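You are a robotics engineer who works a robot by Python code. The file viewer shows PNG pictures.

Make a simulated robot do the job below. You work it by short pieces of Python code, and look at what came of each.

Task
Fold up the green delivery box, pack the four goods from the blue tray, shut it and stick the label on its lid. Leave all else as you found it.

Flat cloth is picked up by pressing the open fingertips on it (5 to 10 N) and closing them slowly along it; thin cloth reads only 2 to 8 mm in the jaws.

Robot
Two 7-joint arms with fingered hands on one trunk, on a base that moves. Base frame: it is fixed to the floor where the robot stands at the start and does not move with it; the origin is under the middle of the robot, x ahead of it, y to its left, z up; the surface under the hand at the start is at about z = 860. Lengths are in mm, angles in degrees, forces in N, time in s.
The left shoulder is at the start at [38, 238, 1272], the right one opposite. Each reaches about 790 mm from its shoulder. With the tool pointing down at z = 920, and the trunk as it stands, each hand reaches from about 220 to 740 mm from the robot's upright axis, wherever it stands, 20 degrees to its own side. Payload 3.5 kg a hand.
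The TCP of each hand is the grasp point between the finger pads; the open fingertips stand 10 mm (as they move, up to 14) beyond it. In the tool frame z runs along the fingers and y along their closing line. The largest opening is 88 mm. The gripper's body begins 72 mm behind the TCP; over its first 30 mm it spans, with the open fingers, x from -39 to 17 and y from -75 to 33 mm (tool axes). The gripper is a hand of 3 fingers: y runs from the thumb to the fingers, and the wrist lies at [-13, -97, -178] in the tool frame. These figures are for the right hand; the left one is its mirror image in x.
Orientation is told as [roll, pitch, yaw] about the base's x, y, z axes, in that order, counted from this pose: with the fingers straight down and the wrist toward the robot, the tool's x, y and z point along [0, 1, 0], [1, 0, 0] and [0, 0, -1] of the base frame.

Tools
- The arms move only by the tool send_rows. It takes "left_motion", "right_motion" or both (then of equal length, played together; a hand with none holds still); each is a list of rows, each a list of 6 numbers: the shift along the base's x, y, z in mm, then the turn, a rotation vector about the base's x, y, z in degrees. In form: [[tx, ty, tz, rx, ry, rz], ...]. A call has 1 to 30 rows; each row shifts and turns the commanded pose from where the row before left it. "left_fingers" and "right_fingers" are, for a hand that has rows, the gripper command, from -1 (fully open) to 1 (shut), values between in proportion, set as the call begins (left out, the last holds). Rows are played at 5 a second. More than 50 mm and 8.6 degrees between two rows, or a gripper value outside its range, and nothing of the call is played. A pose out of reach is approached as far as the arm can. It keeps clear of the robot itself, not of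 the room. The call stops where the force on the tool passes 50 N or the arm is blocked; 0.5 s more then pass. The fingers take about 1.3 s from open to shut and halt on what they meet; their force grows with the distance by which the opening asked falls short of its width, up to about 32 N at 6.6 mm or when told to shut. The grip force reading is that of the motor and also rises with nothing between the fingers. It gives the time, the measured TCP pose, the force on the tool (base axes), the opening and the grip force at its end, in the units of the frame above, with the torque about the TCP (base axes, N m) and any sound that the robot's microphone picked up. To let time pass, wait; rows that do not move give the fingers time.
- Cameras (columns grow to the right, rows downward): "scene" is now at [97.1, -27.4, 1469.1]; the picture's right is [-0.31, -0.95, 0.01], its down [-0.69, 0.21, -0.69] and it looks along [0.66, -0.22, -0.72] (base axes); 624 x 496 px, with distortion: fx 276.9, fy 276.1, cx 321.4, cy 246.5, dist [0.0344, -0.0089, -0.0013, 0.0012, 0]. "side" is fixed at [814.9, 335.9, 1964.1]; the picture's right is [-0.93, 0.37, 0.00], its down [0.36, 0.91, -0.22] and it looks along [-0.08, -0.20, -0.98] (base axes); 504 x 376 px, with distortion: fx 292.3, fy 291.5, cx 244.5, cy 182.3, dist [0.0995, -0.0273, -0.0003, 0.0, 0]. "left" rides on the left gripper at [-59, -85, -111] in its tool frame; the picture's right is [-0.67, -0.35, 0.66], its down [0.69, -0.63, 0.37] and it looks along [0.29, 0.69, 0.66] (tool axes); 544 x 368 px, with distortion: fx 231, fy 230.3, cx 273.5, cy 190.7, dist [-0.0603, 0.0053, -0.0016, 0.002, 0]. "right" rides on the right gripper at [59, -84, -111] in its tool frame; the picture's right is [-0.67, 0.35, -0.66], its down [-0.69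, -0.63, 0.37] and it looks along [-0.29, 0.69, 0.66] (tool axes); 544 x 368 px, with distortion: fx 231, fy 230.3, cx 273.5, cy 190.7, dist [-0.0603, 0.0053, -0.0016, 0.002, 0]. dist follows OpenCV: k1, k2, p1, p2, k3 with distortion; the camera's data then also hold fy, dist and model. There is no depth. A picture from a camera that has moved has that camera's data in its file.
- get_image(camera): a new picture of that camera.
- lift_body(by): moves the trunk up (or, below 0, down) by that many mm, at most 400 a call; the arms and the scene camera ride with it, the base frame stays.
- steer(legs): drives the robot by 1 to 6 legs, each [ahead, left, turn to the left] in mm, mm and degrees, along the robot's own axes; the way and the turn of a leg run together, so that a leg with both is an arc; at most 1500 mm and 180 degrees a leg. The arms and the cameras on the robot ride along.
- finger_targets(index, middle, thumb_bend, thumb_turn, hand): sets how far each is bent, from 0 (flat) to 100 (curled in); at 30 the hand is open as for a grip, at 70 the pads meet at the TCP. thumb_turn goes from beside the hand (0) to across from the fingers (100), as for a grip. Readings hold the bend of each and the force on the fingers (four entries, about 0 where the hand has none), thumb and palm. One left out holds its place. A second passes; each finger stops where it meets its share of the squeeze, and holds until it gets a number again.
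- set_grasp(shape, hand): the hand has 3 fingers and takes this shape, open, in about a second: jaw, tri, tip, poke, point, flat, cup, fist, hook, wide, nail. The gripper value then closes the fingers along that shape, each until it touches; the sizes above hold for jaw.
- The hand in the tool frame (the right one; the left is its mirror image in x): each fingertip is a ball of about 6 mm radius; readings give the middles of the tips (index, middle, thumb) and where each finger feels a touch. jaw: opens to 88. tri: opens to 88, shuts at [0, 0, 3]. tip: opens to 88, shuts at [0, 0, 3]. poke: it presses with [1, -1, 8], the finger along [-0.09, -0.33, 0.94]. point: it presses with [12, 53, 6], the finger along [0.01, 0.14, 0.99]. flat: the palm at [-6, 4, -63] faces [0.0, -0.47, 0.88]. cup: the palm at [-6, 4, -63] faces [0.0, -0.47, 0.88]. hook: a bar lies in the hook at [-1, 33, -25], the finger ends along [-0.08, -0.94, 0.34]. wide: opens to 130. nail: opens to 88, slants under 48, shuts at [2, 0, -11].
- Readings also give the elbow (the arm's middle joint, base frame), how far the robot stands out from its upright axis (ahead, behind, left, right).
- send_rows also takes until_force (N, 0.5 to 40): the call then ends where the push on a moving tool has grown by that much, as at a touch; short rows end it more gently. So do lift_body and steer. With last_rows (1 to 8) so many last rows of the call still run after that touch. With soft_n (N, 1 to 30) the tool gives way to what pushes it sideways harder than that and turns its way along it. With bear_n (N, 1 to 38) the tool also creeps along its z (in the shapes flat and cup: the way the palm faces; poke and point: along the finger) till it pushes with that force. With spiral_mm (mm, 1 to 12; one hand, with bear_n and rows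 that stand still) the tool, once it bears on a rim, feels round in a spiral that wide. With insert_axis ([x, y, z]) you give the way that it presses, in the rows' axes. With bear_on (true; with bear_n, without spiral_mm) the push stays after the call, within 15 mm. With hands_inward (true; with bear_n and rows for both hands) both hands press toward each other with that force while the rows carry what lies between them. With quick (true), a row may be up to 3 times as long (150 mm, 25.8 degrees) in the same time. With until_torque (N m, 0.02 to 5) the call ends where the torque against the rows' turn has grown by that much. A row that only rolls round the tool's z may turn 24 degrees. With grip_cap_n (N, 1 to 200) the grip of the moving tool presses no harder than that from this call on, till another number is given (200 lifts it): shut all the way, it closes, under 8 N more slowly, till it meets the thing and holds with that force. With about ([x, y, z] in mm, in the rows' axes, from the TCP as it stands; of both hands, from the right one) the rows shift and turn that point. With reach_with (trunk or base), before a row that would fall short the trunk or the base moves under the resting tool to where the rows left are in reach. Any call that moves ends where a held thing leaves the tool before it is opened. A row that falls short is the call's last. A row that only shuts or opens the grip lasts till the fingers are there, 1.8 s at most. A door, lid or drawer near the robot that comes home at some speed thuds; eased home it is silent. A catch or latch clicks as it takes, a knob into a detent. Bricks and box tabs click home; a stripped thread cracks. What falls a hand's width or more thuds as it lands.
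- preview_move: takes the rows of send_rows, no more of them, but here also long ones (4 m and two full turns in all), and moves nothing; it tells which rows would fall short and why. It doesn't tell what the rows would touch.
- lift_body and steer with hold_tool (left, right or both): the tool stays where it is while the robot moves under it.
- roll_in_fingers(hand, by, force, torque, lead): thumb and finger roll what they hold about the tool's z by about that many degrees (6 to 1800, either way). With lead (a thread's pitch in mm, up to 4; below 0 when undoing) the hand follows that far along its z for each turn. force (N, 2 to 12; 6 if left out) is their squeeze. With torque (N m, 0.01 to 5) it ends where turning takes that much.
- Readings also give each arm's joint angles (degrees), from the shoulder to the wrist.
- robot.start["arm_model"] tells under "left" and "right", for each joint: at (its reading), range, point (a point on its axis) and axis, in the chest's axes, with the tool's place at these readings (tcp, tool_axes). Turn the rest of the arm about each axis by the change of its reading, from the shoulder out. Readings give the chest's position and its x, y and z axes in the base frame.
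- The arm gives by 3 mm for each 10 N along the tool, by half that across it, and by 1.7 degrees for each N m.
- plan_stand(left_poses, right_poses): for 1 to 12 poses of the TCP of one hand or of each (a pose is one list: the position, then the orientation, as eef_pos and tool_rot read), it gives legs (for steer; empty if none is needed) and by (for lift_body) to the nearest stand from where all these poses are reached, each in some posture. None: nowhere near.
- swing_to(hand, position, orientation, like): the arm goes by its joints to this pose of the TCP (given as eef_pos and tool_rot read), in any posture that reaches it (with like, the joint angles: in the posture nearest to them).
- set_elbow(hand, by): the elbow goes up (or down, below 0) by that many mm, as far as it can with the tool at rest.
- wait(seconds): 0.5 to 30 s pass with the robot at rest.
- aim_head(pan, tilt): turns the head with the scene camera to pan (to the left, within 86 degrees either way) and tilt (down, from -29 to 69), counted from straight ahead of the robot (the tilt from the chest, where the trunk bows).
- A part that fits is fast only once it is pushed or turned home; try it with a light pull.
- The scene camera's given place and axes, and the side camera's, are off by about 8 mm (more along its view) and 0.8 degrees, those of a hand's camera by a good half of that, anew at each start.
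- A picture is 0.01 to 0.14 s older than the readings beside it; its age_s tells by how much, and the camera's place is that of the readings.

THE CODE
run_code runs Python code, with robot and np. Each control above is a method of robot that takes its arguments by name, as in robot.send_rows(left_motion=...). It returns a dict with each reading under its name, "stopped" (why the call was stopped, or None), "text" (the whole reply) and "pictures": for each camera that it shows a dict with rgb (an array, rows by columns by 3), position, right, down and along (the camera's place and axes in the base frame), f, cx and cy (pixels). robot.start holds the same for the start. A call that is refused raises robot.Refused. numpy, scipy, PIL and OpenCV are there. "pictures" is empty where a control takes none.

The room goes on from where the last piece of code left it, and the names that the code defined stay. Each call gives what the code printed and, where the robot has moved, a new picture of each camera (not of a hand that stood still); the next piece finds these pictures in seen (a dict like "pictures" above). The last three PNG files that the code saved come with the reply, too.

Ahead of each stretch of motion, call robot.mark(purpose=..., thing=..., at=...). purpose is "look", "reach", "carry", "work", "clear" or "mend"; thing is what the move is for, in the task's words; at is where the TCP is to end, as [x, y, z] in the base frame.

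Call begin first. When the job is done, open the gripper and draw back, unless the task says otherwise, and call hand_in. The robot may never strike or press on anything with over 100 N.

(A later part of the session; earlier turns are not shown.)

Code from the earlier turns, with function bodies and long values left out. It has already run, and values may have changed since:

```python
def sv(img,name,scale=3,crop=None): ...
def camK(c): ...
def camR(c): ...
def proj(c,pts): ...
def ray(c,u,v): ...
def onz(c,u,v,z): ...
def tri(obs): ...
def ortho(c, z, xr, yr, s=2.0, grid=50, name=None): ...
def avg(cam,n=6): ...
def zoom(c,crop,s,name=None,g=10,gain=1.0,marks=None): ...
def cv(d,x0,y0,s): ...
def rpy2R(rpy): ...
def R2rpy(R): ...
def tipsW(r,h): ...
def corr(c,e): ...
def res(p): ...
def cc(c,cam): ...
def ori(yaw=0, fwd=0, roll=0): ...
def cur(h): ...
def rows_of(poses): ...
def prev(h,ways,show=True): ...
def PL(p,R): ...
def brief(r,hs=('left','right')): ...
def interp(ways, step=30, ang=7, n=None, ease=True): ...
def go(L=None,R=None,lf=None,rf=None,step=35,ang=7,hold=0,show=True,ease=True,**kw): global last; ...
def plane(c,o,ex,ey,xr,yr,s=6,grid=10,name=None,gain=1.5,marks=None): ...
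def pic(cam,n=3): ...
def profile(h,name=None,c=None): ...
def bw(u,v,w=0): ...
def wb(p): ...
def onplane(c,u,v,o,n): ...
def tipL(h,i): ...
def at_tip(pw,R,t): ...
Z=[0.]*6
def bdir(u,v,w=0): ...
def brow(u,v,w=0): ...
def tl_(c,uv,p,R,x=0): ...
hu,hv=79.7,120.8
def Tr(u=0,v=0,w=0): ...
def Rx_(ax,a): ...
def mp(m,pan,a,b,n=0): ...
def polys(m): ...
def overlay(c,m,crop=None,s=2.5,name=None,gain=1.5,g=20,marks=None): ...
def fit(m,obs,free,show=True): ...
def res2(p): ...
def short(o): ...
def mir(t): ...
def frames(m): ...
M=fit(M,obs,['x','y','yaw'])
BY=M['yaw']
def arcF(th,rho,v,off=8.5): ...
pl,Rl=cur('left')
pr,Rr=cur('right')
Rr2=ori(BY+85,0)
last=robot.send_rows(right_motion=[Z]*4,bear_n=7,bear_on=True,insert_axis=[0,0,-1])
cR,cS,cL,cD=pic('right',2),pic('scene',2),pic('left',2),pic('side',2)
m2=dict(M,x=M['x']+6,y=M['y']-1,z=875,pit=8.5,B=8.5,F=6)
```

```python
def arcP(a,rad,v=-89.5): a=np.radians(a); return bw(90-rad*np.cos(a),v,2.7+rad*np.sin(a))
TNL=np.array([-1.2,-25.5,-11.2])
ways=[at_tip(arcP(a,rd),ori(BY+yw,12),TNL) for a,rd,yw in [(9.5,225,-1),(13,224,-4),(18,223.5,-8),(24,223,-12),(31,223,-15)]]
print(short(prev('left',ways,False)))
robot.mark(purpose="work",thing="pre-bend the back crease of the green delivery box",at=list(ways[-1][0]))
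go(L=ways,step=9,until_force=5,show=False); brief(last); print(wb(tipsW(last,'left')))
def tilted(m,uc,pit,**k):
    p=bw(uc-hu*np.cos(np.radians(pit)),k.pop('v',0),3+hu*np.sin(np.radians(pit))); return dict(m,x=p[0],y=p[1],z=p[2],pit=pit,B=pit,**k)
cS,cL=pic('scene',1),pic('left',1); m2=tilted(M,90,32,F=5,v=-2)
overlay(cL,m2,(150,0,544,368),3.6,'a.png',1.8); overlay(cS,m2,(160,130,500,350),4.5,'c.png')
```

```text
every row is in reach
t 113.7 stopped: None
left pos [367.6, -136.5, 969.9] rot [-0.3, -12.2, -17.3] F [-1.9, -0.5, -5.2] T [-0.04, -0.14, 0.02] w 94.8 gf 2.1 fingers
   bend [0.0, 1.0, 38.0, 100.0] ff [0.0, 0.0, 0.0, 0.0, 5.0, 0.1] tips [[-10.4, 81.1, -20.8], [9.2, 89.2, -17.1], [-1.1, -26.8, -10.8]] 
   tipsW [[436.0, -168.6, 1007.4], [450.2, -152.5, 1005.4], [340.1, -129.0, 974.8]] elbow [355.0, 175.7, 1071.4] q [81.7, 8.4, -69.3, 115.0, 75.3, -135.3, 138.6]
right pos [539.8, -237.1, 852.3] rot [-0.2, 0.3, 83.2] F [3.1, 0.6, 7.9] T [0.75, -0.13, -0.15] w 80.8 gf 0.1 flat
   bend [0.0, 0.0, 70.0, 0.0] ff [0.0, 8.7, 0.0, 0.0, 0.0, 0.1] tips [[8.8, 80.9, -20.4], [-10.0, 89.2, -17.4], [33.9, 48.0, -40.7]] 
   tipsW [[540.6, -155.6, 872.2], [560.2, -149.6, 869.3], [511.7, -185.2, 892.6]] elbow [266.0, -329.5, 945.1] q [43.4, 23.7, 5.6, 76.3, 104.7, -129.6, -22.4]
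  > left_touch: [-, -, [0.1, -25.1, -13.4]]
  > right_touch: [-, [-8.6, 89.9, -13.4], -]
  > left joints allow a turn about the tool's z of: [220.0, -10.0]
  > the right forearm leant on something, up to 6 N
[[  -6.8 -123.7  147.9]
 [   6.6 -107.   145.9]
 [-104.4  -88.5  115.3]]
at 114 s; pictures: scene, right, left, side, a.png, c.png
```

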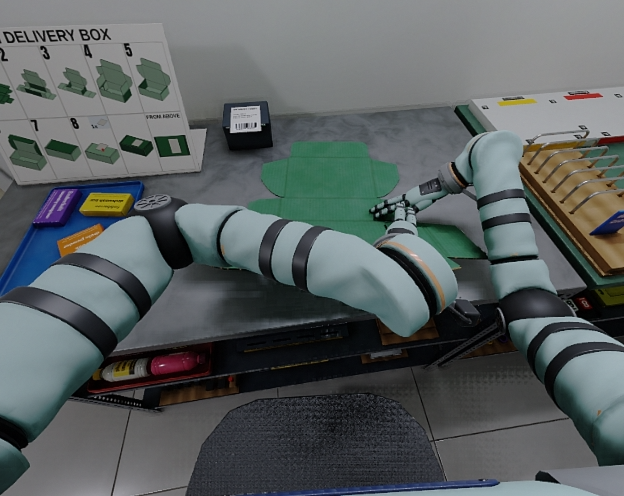

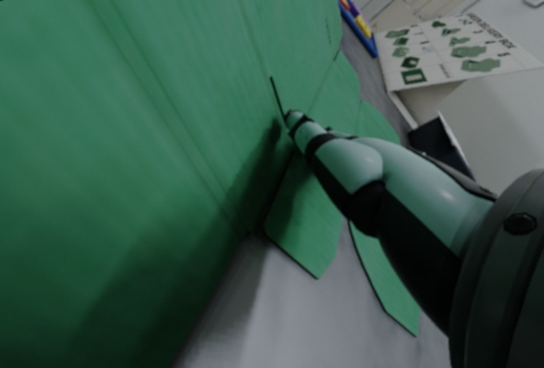

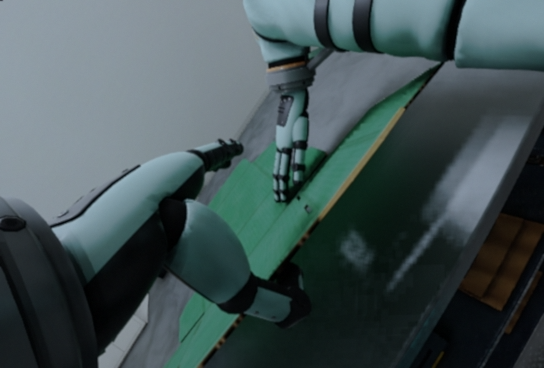

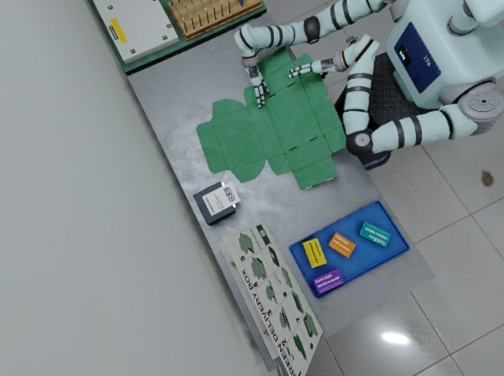

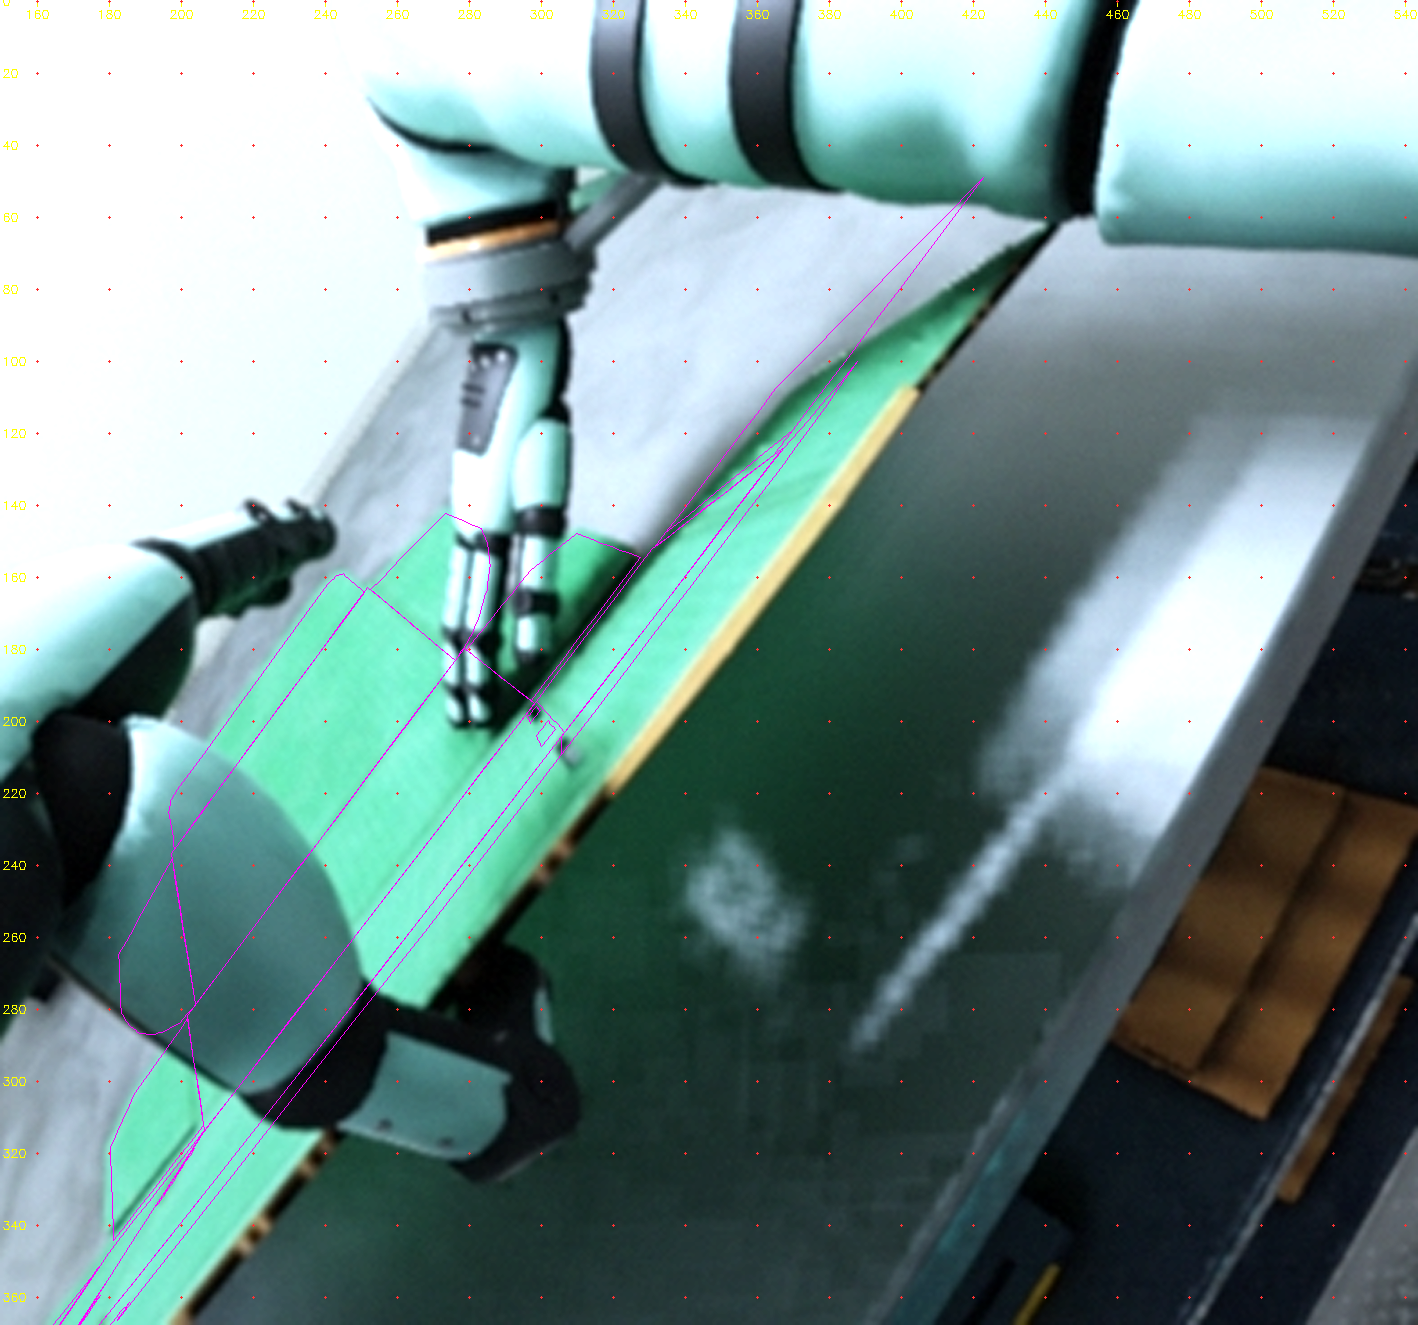

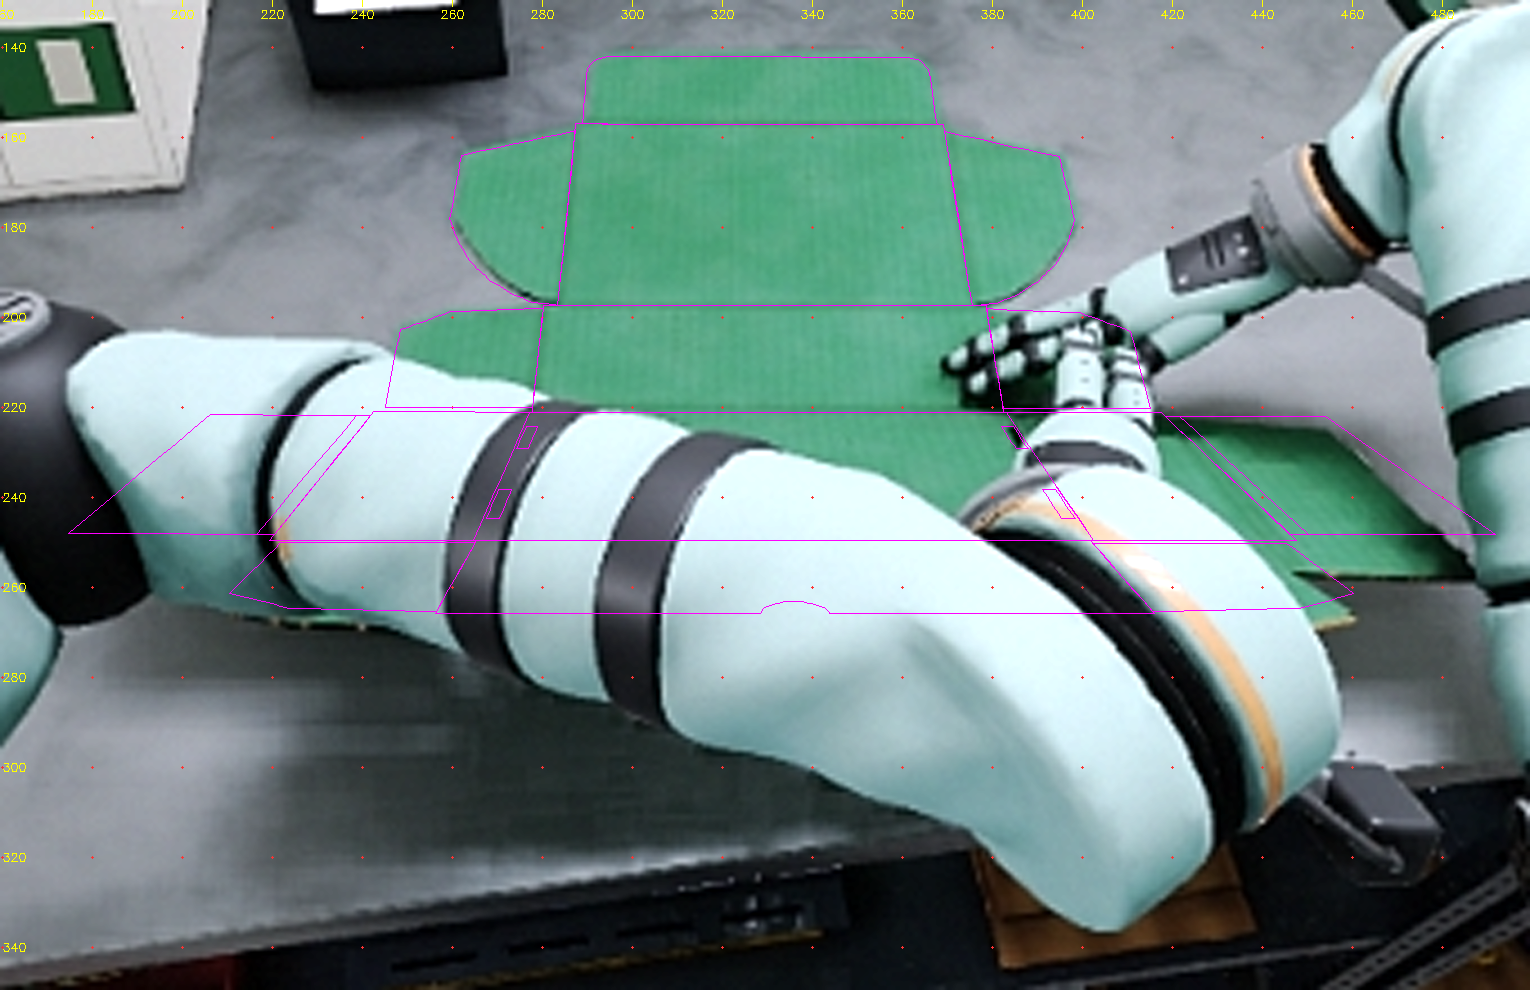

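```python
robot.mark(purpose="work",thing="ease down the front of the green delivery box",at=list(at_tip(arcP(8,226),ori(BY-15,12),TNL)[0]))
for seq in ([(26,223.5)],[(21,224)],[(15,225)]):
    go(L=[at_tip(arcP(a,rd),ori(BY-15,12),TNL) for a,rd in seq],step=10,show=False,ease=False)
    print(seq,last['left_finger forces'],last['left_ft_force'],[l for l in last['text'].split('\n') if 'leant' in l or 'left_touch' in l])
brief(last)
cS,cL=pic('scene',1),pic('left',1); m2=tilted(M,90,15,F=5,v=-2)
overlay(cL,m2,(150,0,544,368),3.6,'a.png',1.8); overlay(cS,m2,(160,130,500,350),4.5,'c.png')
```

```text
[(26, 223.5)] [0.1, 0.0, 0.0, 0.1, 1.5, 0.1] [-1.2, 0.3, -2.4] ['left_touch: [-, -, [0.2, -23.4, -14.9]]', 'the right forearm leant on something, up to 6 N']
[(21, 224)] [0.0, 0.1, 0.0, 0.0, 1.1, 0.1] [-0.6, -0.3, 0.0] ['left_touch: [-, -, [0.1, -23.2, -16.0]]']
[(15, 225)] [0.0, 0.0, 0.0, 0.1, 0.7, 0.0] [-1.1, -0.1, -0.3] ['left_touch: [-, -, [-0.6, -22.9, -16.1]]']
t 116.5 stopped: None
left pos [342.8, -135.5, 915.7] rot [0.2, -12.1, -17.4] F [-1.1, -0.1, -0.3] T [0.03, 0.01, 0.03] w 92.5 gf 0.2 fingers
   bend [0.0, 1.0, 38.0, 100.0] ff [0.0, 0.0, 0.0, 0.1, 0.7, 0.0] tips [[-10.4, 81.1, -20.8], [9.2, 89.2, -17.1], [-1.5, -25.7, -10.7]] 
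   tipsW [[411.2, -167.9, 953.0], [425.3, -151.8, 951.1], [316.2, -128.8, 920.8]] elbow [340.6, 173.0, 1038.5] q [76.6, 6.2, -77.6, 115.3, 68.1, -134.7, 142.4]
right pos [539.5, -237.2, 851.9] rot [-0.1, 0.5, 83.4] F [0.8, 1.2, 5.5] T [0.5, -0.11, -0.11] w 80.8 gf 0.1 flat
   bend [0.0, 0.0, 70.0, 0.0] ff [0.1, 6.2, 0.1, 0.1, 0.0, 0.0] tips [[8.8, 80.9, -20.4], [-9.0, 89.1, -16.3], [33.9, 48.0, -40.7]] 
   tipsW [[540.0, -155.6, 871.6], [558.7, -149.6, 867.4], [511.3, -185.3, 892.1]] elbow [262.4, -334.9, 944.4] q [43.4, 23.8, 5.3, 76.6, 104.8, -129.9, -21.9]
  > left_touch: [-, -, [-0.6, -22.9, -16.1]]
  > right_touch: [-, [-8.2, 89.5, -11.4], -]
  > left joints allow a turn about the tool's z of: [220.0, -10.0]
at 117 s; pictures: scene, left, side, a.png, c.png
```

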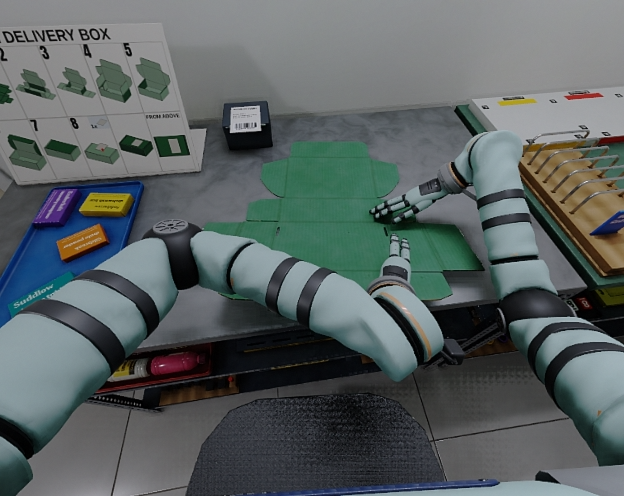

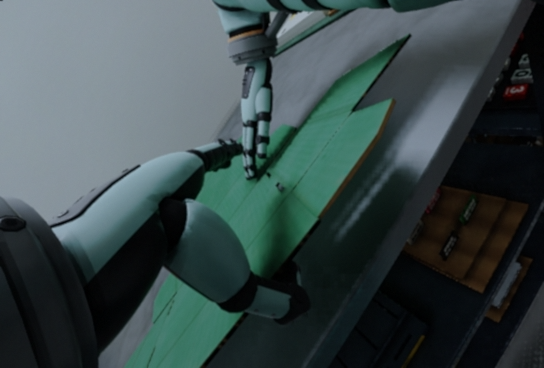

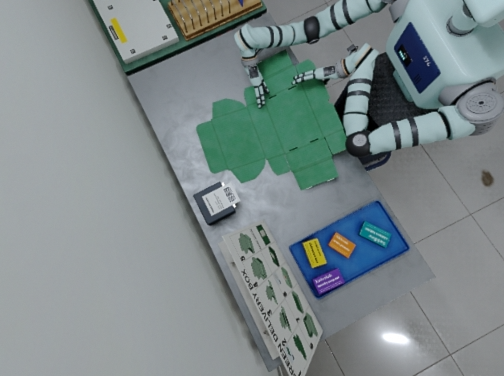

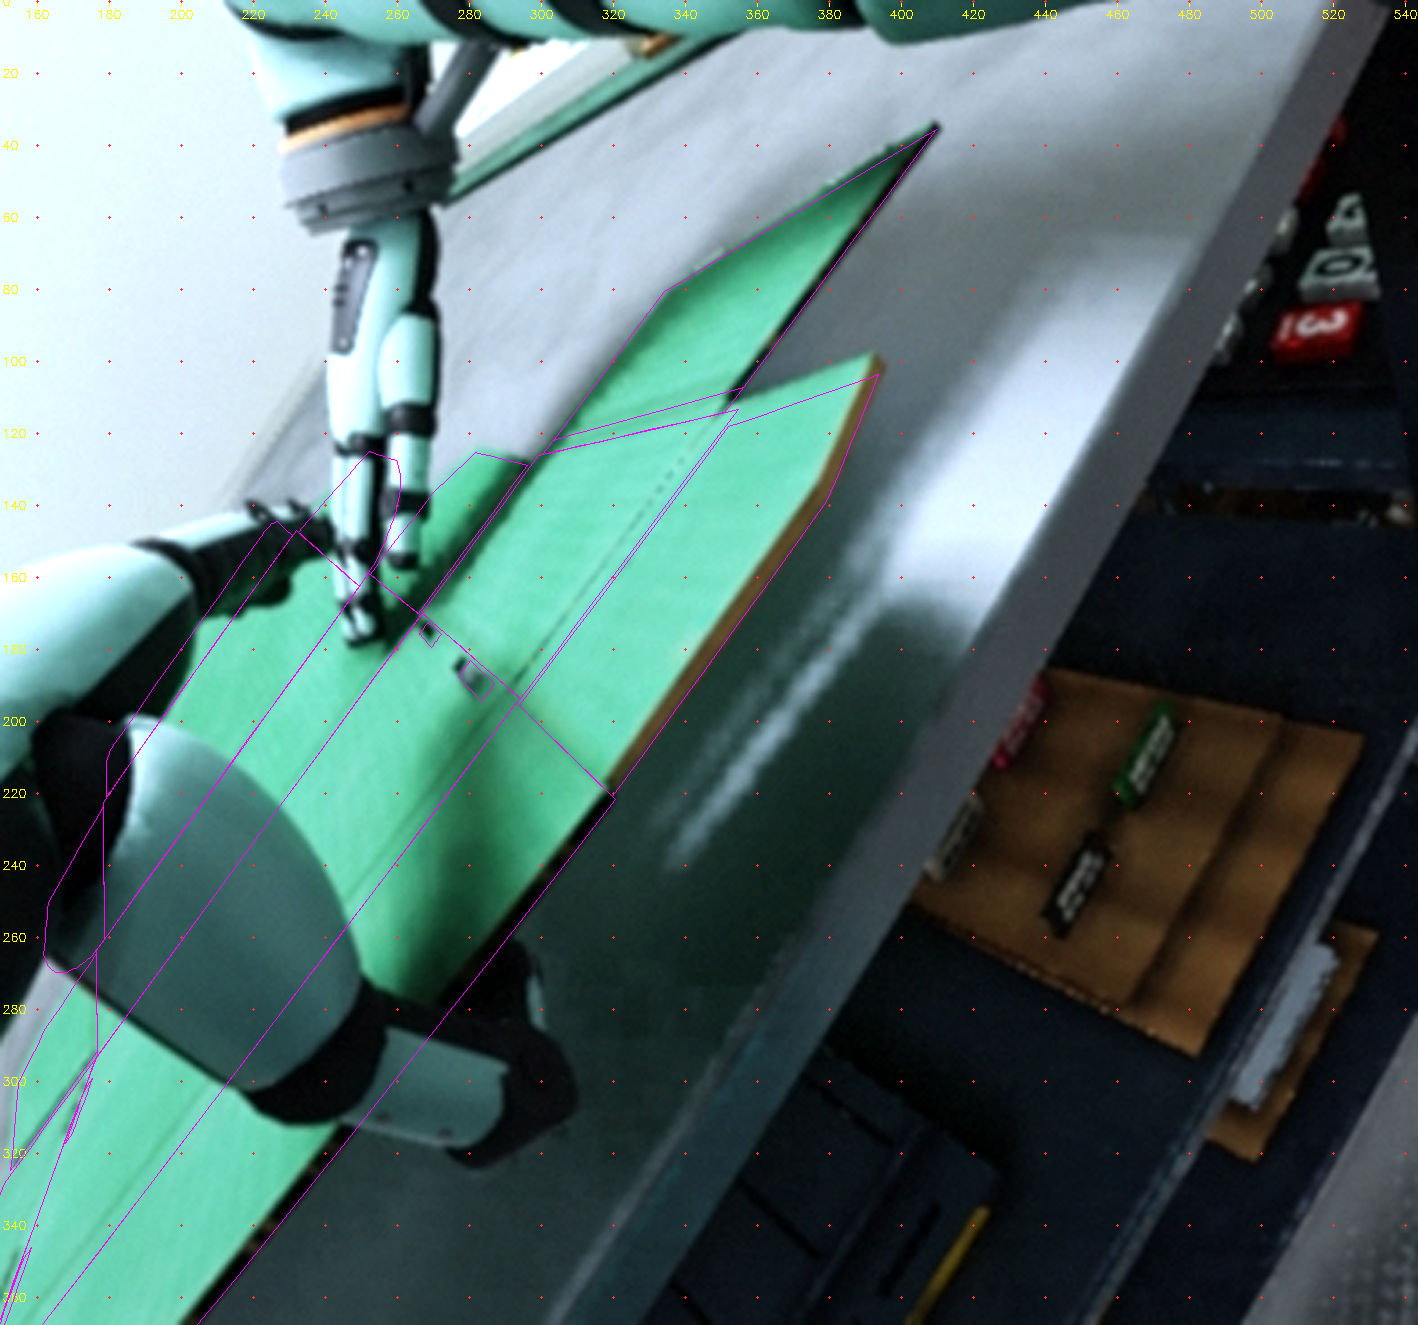

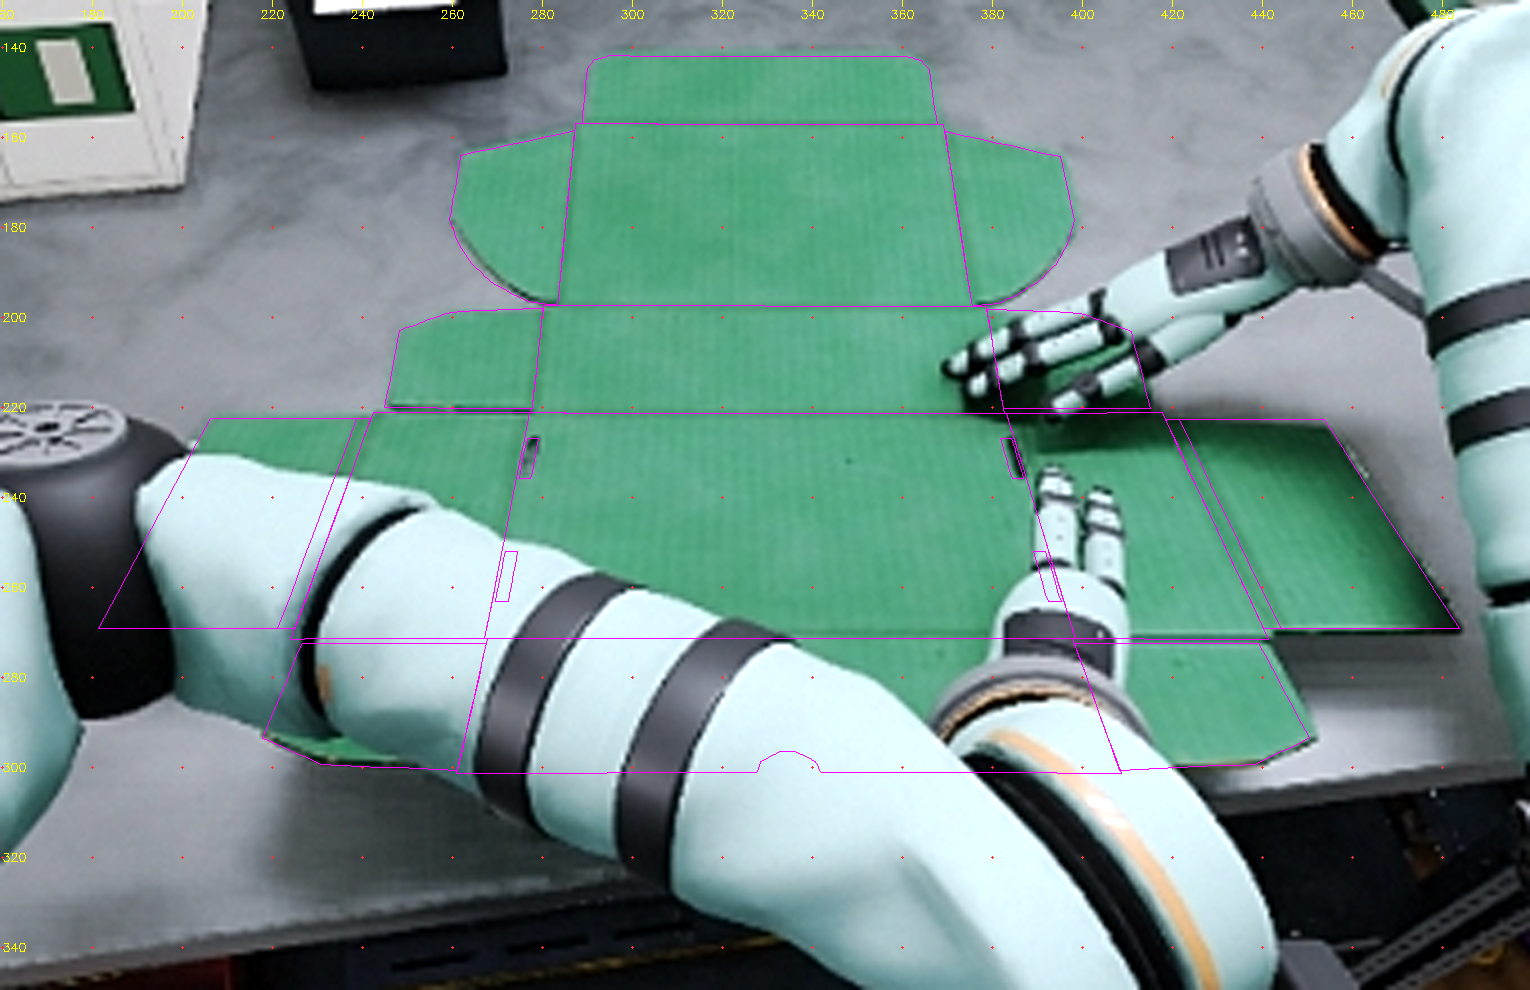

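```python
robot.mark(purpose="mend",thing="pre-bend the back crease of the green delivery box",at=list(at_tip(arcP(37,222),ori(BY-15,12),TNL)[0]))
last=robot.set_elbow(hand='right',by=85)
last=robot.send_rows(right_motion=[Z]*2,bear_n=7,bear_on=True,insert_axis=[0,0,-1])
print(last['right_elbow'],last['right_finger forces'])
go(L=[at_tip(arcP(a,rd),ori(BY-15,12),TNL) for a,rd in [(20,224),(26,223),(32,222),(37.5,221.5)]],step=11,show=False)
brief(last)
cL=pic('left',1); m2=tilted(M,90,37,F=9,v=-2)
overlay(cL,m2,(150,0,544,368),3.6,'a.png',1.8)
```

```text
[265.1, -427.0, 1028.5] [0.0, 5.6, 0.0, 0.0, 0.0, 0.0]
t 120.9 stopped: None
left pos [384.9, -138.7, 991.0] rot [-0.3, -11.7, -17.8] F [-1.3, 0.7, -1.2] T [-0.03, -0.03, 0.02] w 93.2 gf 1.0 fingers
   bend [0.0, 1.0, 38.0, 100.0] ff [0.0, 0.1, 0.1, 0.0, 1.8, 0.1] tips [[-10.4, 81.1, -20.8], [9.2, 89.2, -17.1], [-1.3, -27.3, -11.4]] 
   tipsW [[453.3, -171.5, 1027.9], [467.6, -155.5, 1025.8], [356.9, -131.0, 996.6]] elbow [358.5, 175.4, 1087.1] q [84.0, 9.7, -65.9, 113.2, 76.9, -132.7, 134.0]
right pos [540.2, -236.5, 851.0] rot [-0.3, 0.5, 83.3] F [0.7, -0.3, 7.8] T [0.64, -0.16, -0.05] w 80.8 gf 0.1 flat
   bend [0.0, 0.0, 70.0, 0.0] ff [0.0, 7.2, 0.0, 0.0, 0.0, 0.0] tips [[8.8, 80.9, -20.4], [-9.3, 89.0, -17.1], [33.9, 48.0, -40.7]] 
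   tipsW [[540.8, -154.9, 870.6], [559.7, -149.0, 867.4], [512.0, -184.5, 891.1]] elbow [267.1, -427.3, 1025.4] q [50.1, 50.3, -34.4, 77.0, 120.5, -89.6, -35.7]
  > left_touch: [-, -, [-0.7, -21.7, -13.6]]
  > right_touch: [-, [-8.9, 88.8, -13.4], -]
  > left joints allow a turn about the tool's z of: [190.0, -20.0]
at 121 s; pictures: scene, left, side, a.png
```

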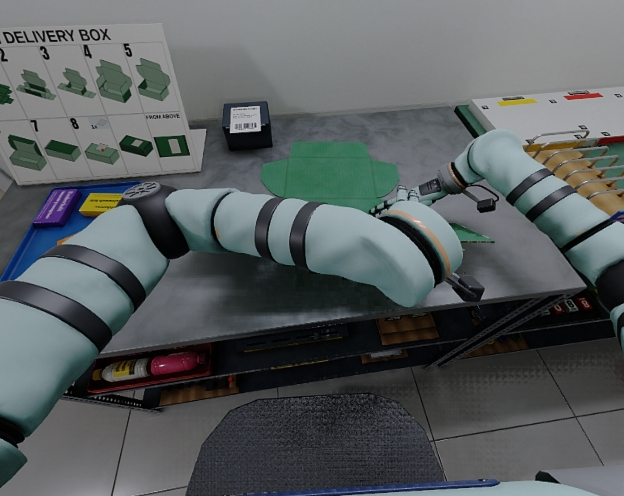

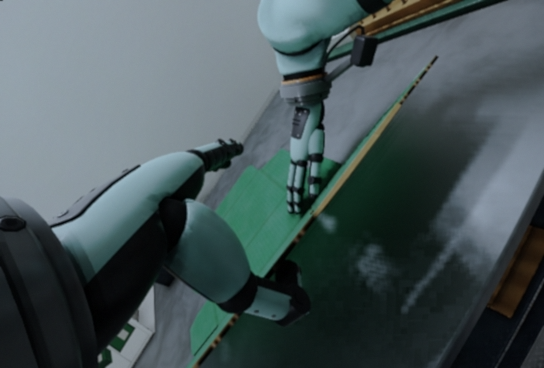

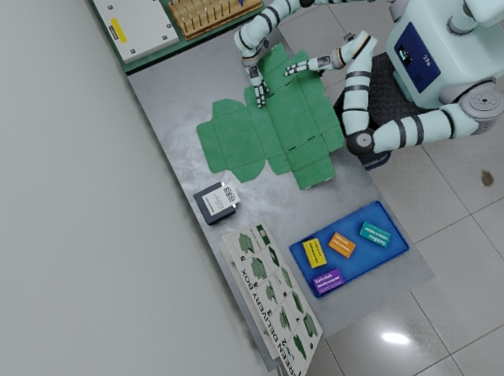

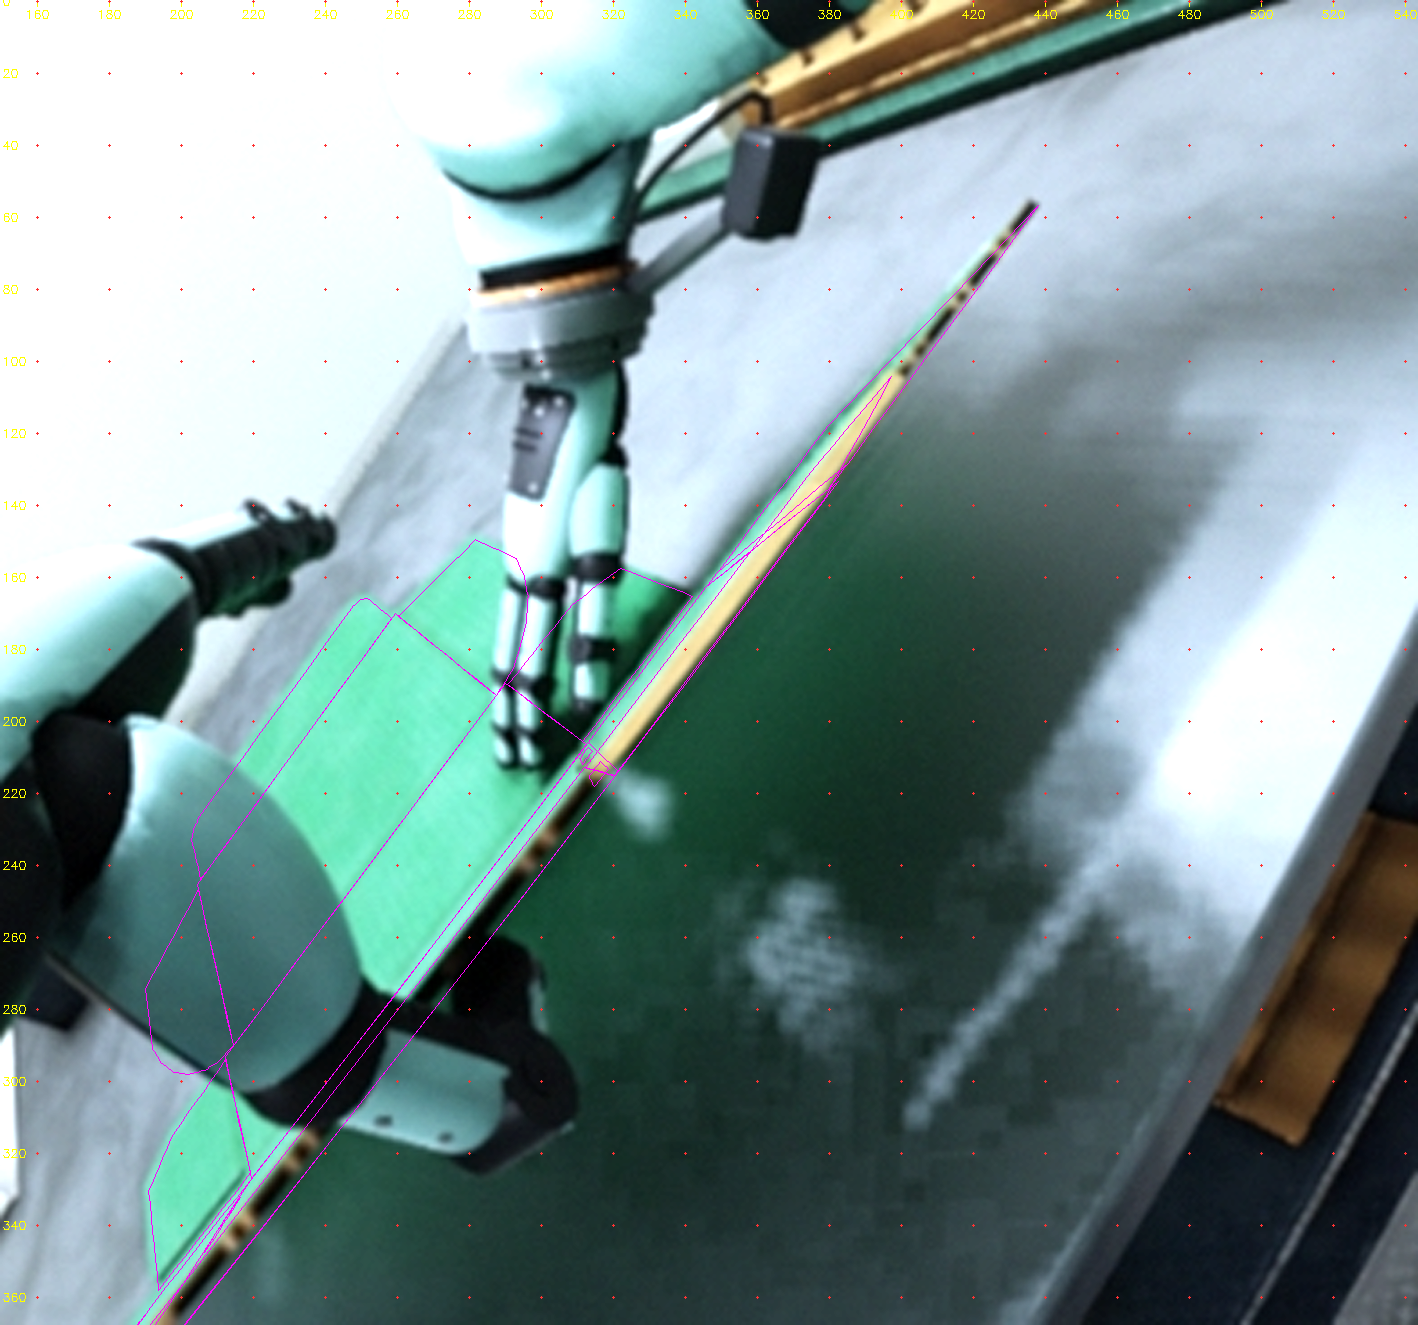

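```python
TF=np.array([-9.0,89.1,-16.0])   # right flat hand: middle tip
robot.mark(purpose="work",thing="ease down the front of the green delivery box",at=list(at_tip(arcP(15,225),ori(BY-10,16),TNL)[0]))
go(L=[at_tip(arcP(a,rd),ori(BY+yw,pt),TNL) for a,rd,yw,pt in [(30,223,-13,14),(22,224,-11,16),(15,225,-10,17)]],step=14,show=False)
print(last['left_finger forces'],last['left_joint angles'])
BC=bw(10.3,-2,0); M.update(x=BC[0],y=BC[1])
Rr=ori(BY+98,0); pr,Rr0=cur('right')
robot.mark(purpose="reach",thing="base of the green delivery box",at=list(at_tip(bw(-12,-98,8),Rr,TF)[0]))
go(R=[(pr+[0,0,16],Rr0),at_tip(bw(45,-100,40),ori(BY+92,0),TF),at_tip(bw(-10,-100,42),Rr,TF)],step=22,show=False)
brief(last); print(wb(tipsW(last,'left'))); print(wb(tipsW(last,'right')))
cS,cL=pic('scene',1),pic('left',1); m2=tilted(M,hu,15,F=5)
overlay(cL,m2,(150,0,544,368),3.6,'a.png',1.8); overlay(cS,m2,(160,130,500,350),4.5,'c.png')
```

```text
[0.1, 0.0, 0.1, 0.0, 0.4, 0.1] [78.0, 4.5, -80.5, 115.0, 70.7, -144.0, 154.6]
t 124.8 stopped: None
left pos [346.2, -134.7, 916.6] rot [0.0, -16.9, -12.5] F [0.1, -1.1, -0.8] T [-0.01, 0.04, 0.02] w 92.5 gf 0.1 fingers
   bend [0.0, 1.0, 38.0, 100.0] ff [0.0, 0.0, 0.1, 0.0, 0.3, 0.0] tips [[-10.4, 81.1, -20.8], [9.2, 89.2, -17.1], [-1.4, -26.8, -11.2]] 
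   tipsW [[413.8, -160.3, 960.1], [426.7, -143.1, 958.9], [317.7, -129.8, 919.5]] elbow [340.3, 162.6, 1042.2] q [78.0, 4.6, -80.5, 115.1, 70.7, -143.9, 154.6]
right pos [441.0, -236.8, 884.9] rot [0.4, 1.2, 95.3] F [0.4, 0.2, 1.1] T [-0.02, 0.02, -0.03] w 80.8 gf 0.1 flat
   bend [0.0, 0.0, 70.0, 0.0] ff [0.0, 0.0, 0.0, 0.1, 0.1, 0.0] tips [[8.8, 80.9, -20.4], [-8.8, 89.3, -15.8], [33.9, 48.0, -40.7]] 
   tipsW [[424.9, -156.6, 903.7], [441.6, -146.8, 898.8], [403.0, -191.3, 924.8]] elbow [218.2, -479.2, 1048.0] q [41.5, 62.9, -32.1, 102.1, 128.7, -92.3, -32.3]
  > left_touch: [-, -, [0.2, -22.5, -17.1]]
  > right joints allow a turn about the tool's z of: [140.0, -210.0]
[[ -39.7 -114.5  100.6]
 [ -27.6  -96.7   99.4]
 [-137.1  -88.3   60. ]]
[[ -28.8 -110.3   44.2]
 [ -12.5  -99.7   39.3]
 [ -49.1 -145.9   65.3]]
at 125 s; pictures: scene, right, left, side, a.png, c.png
```

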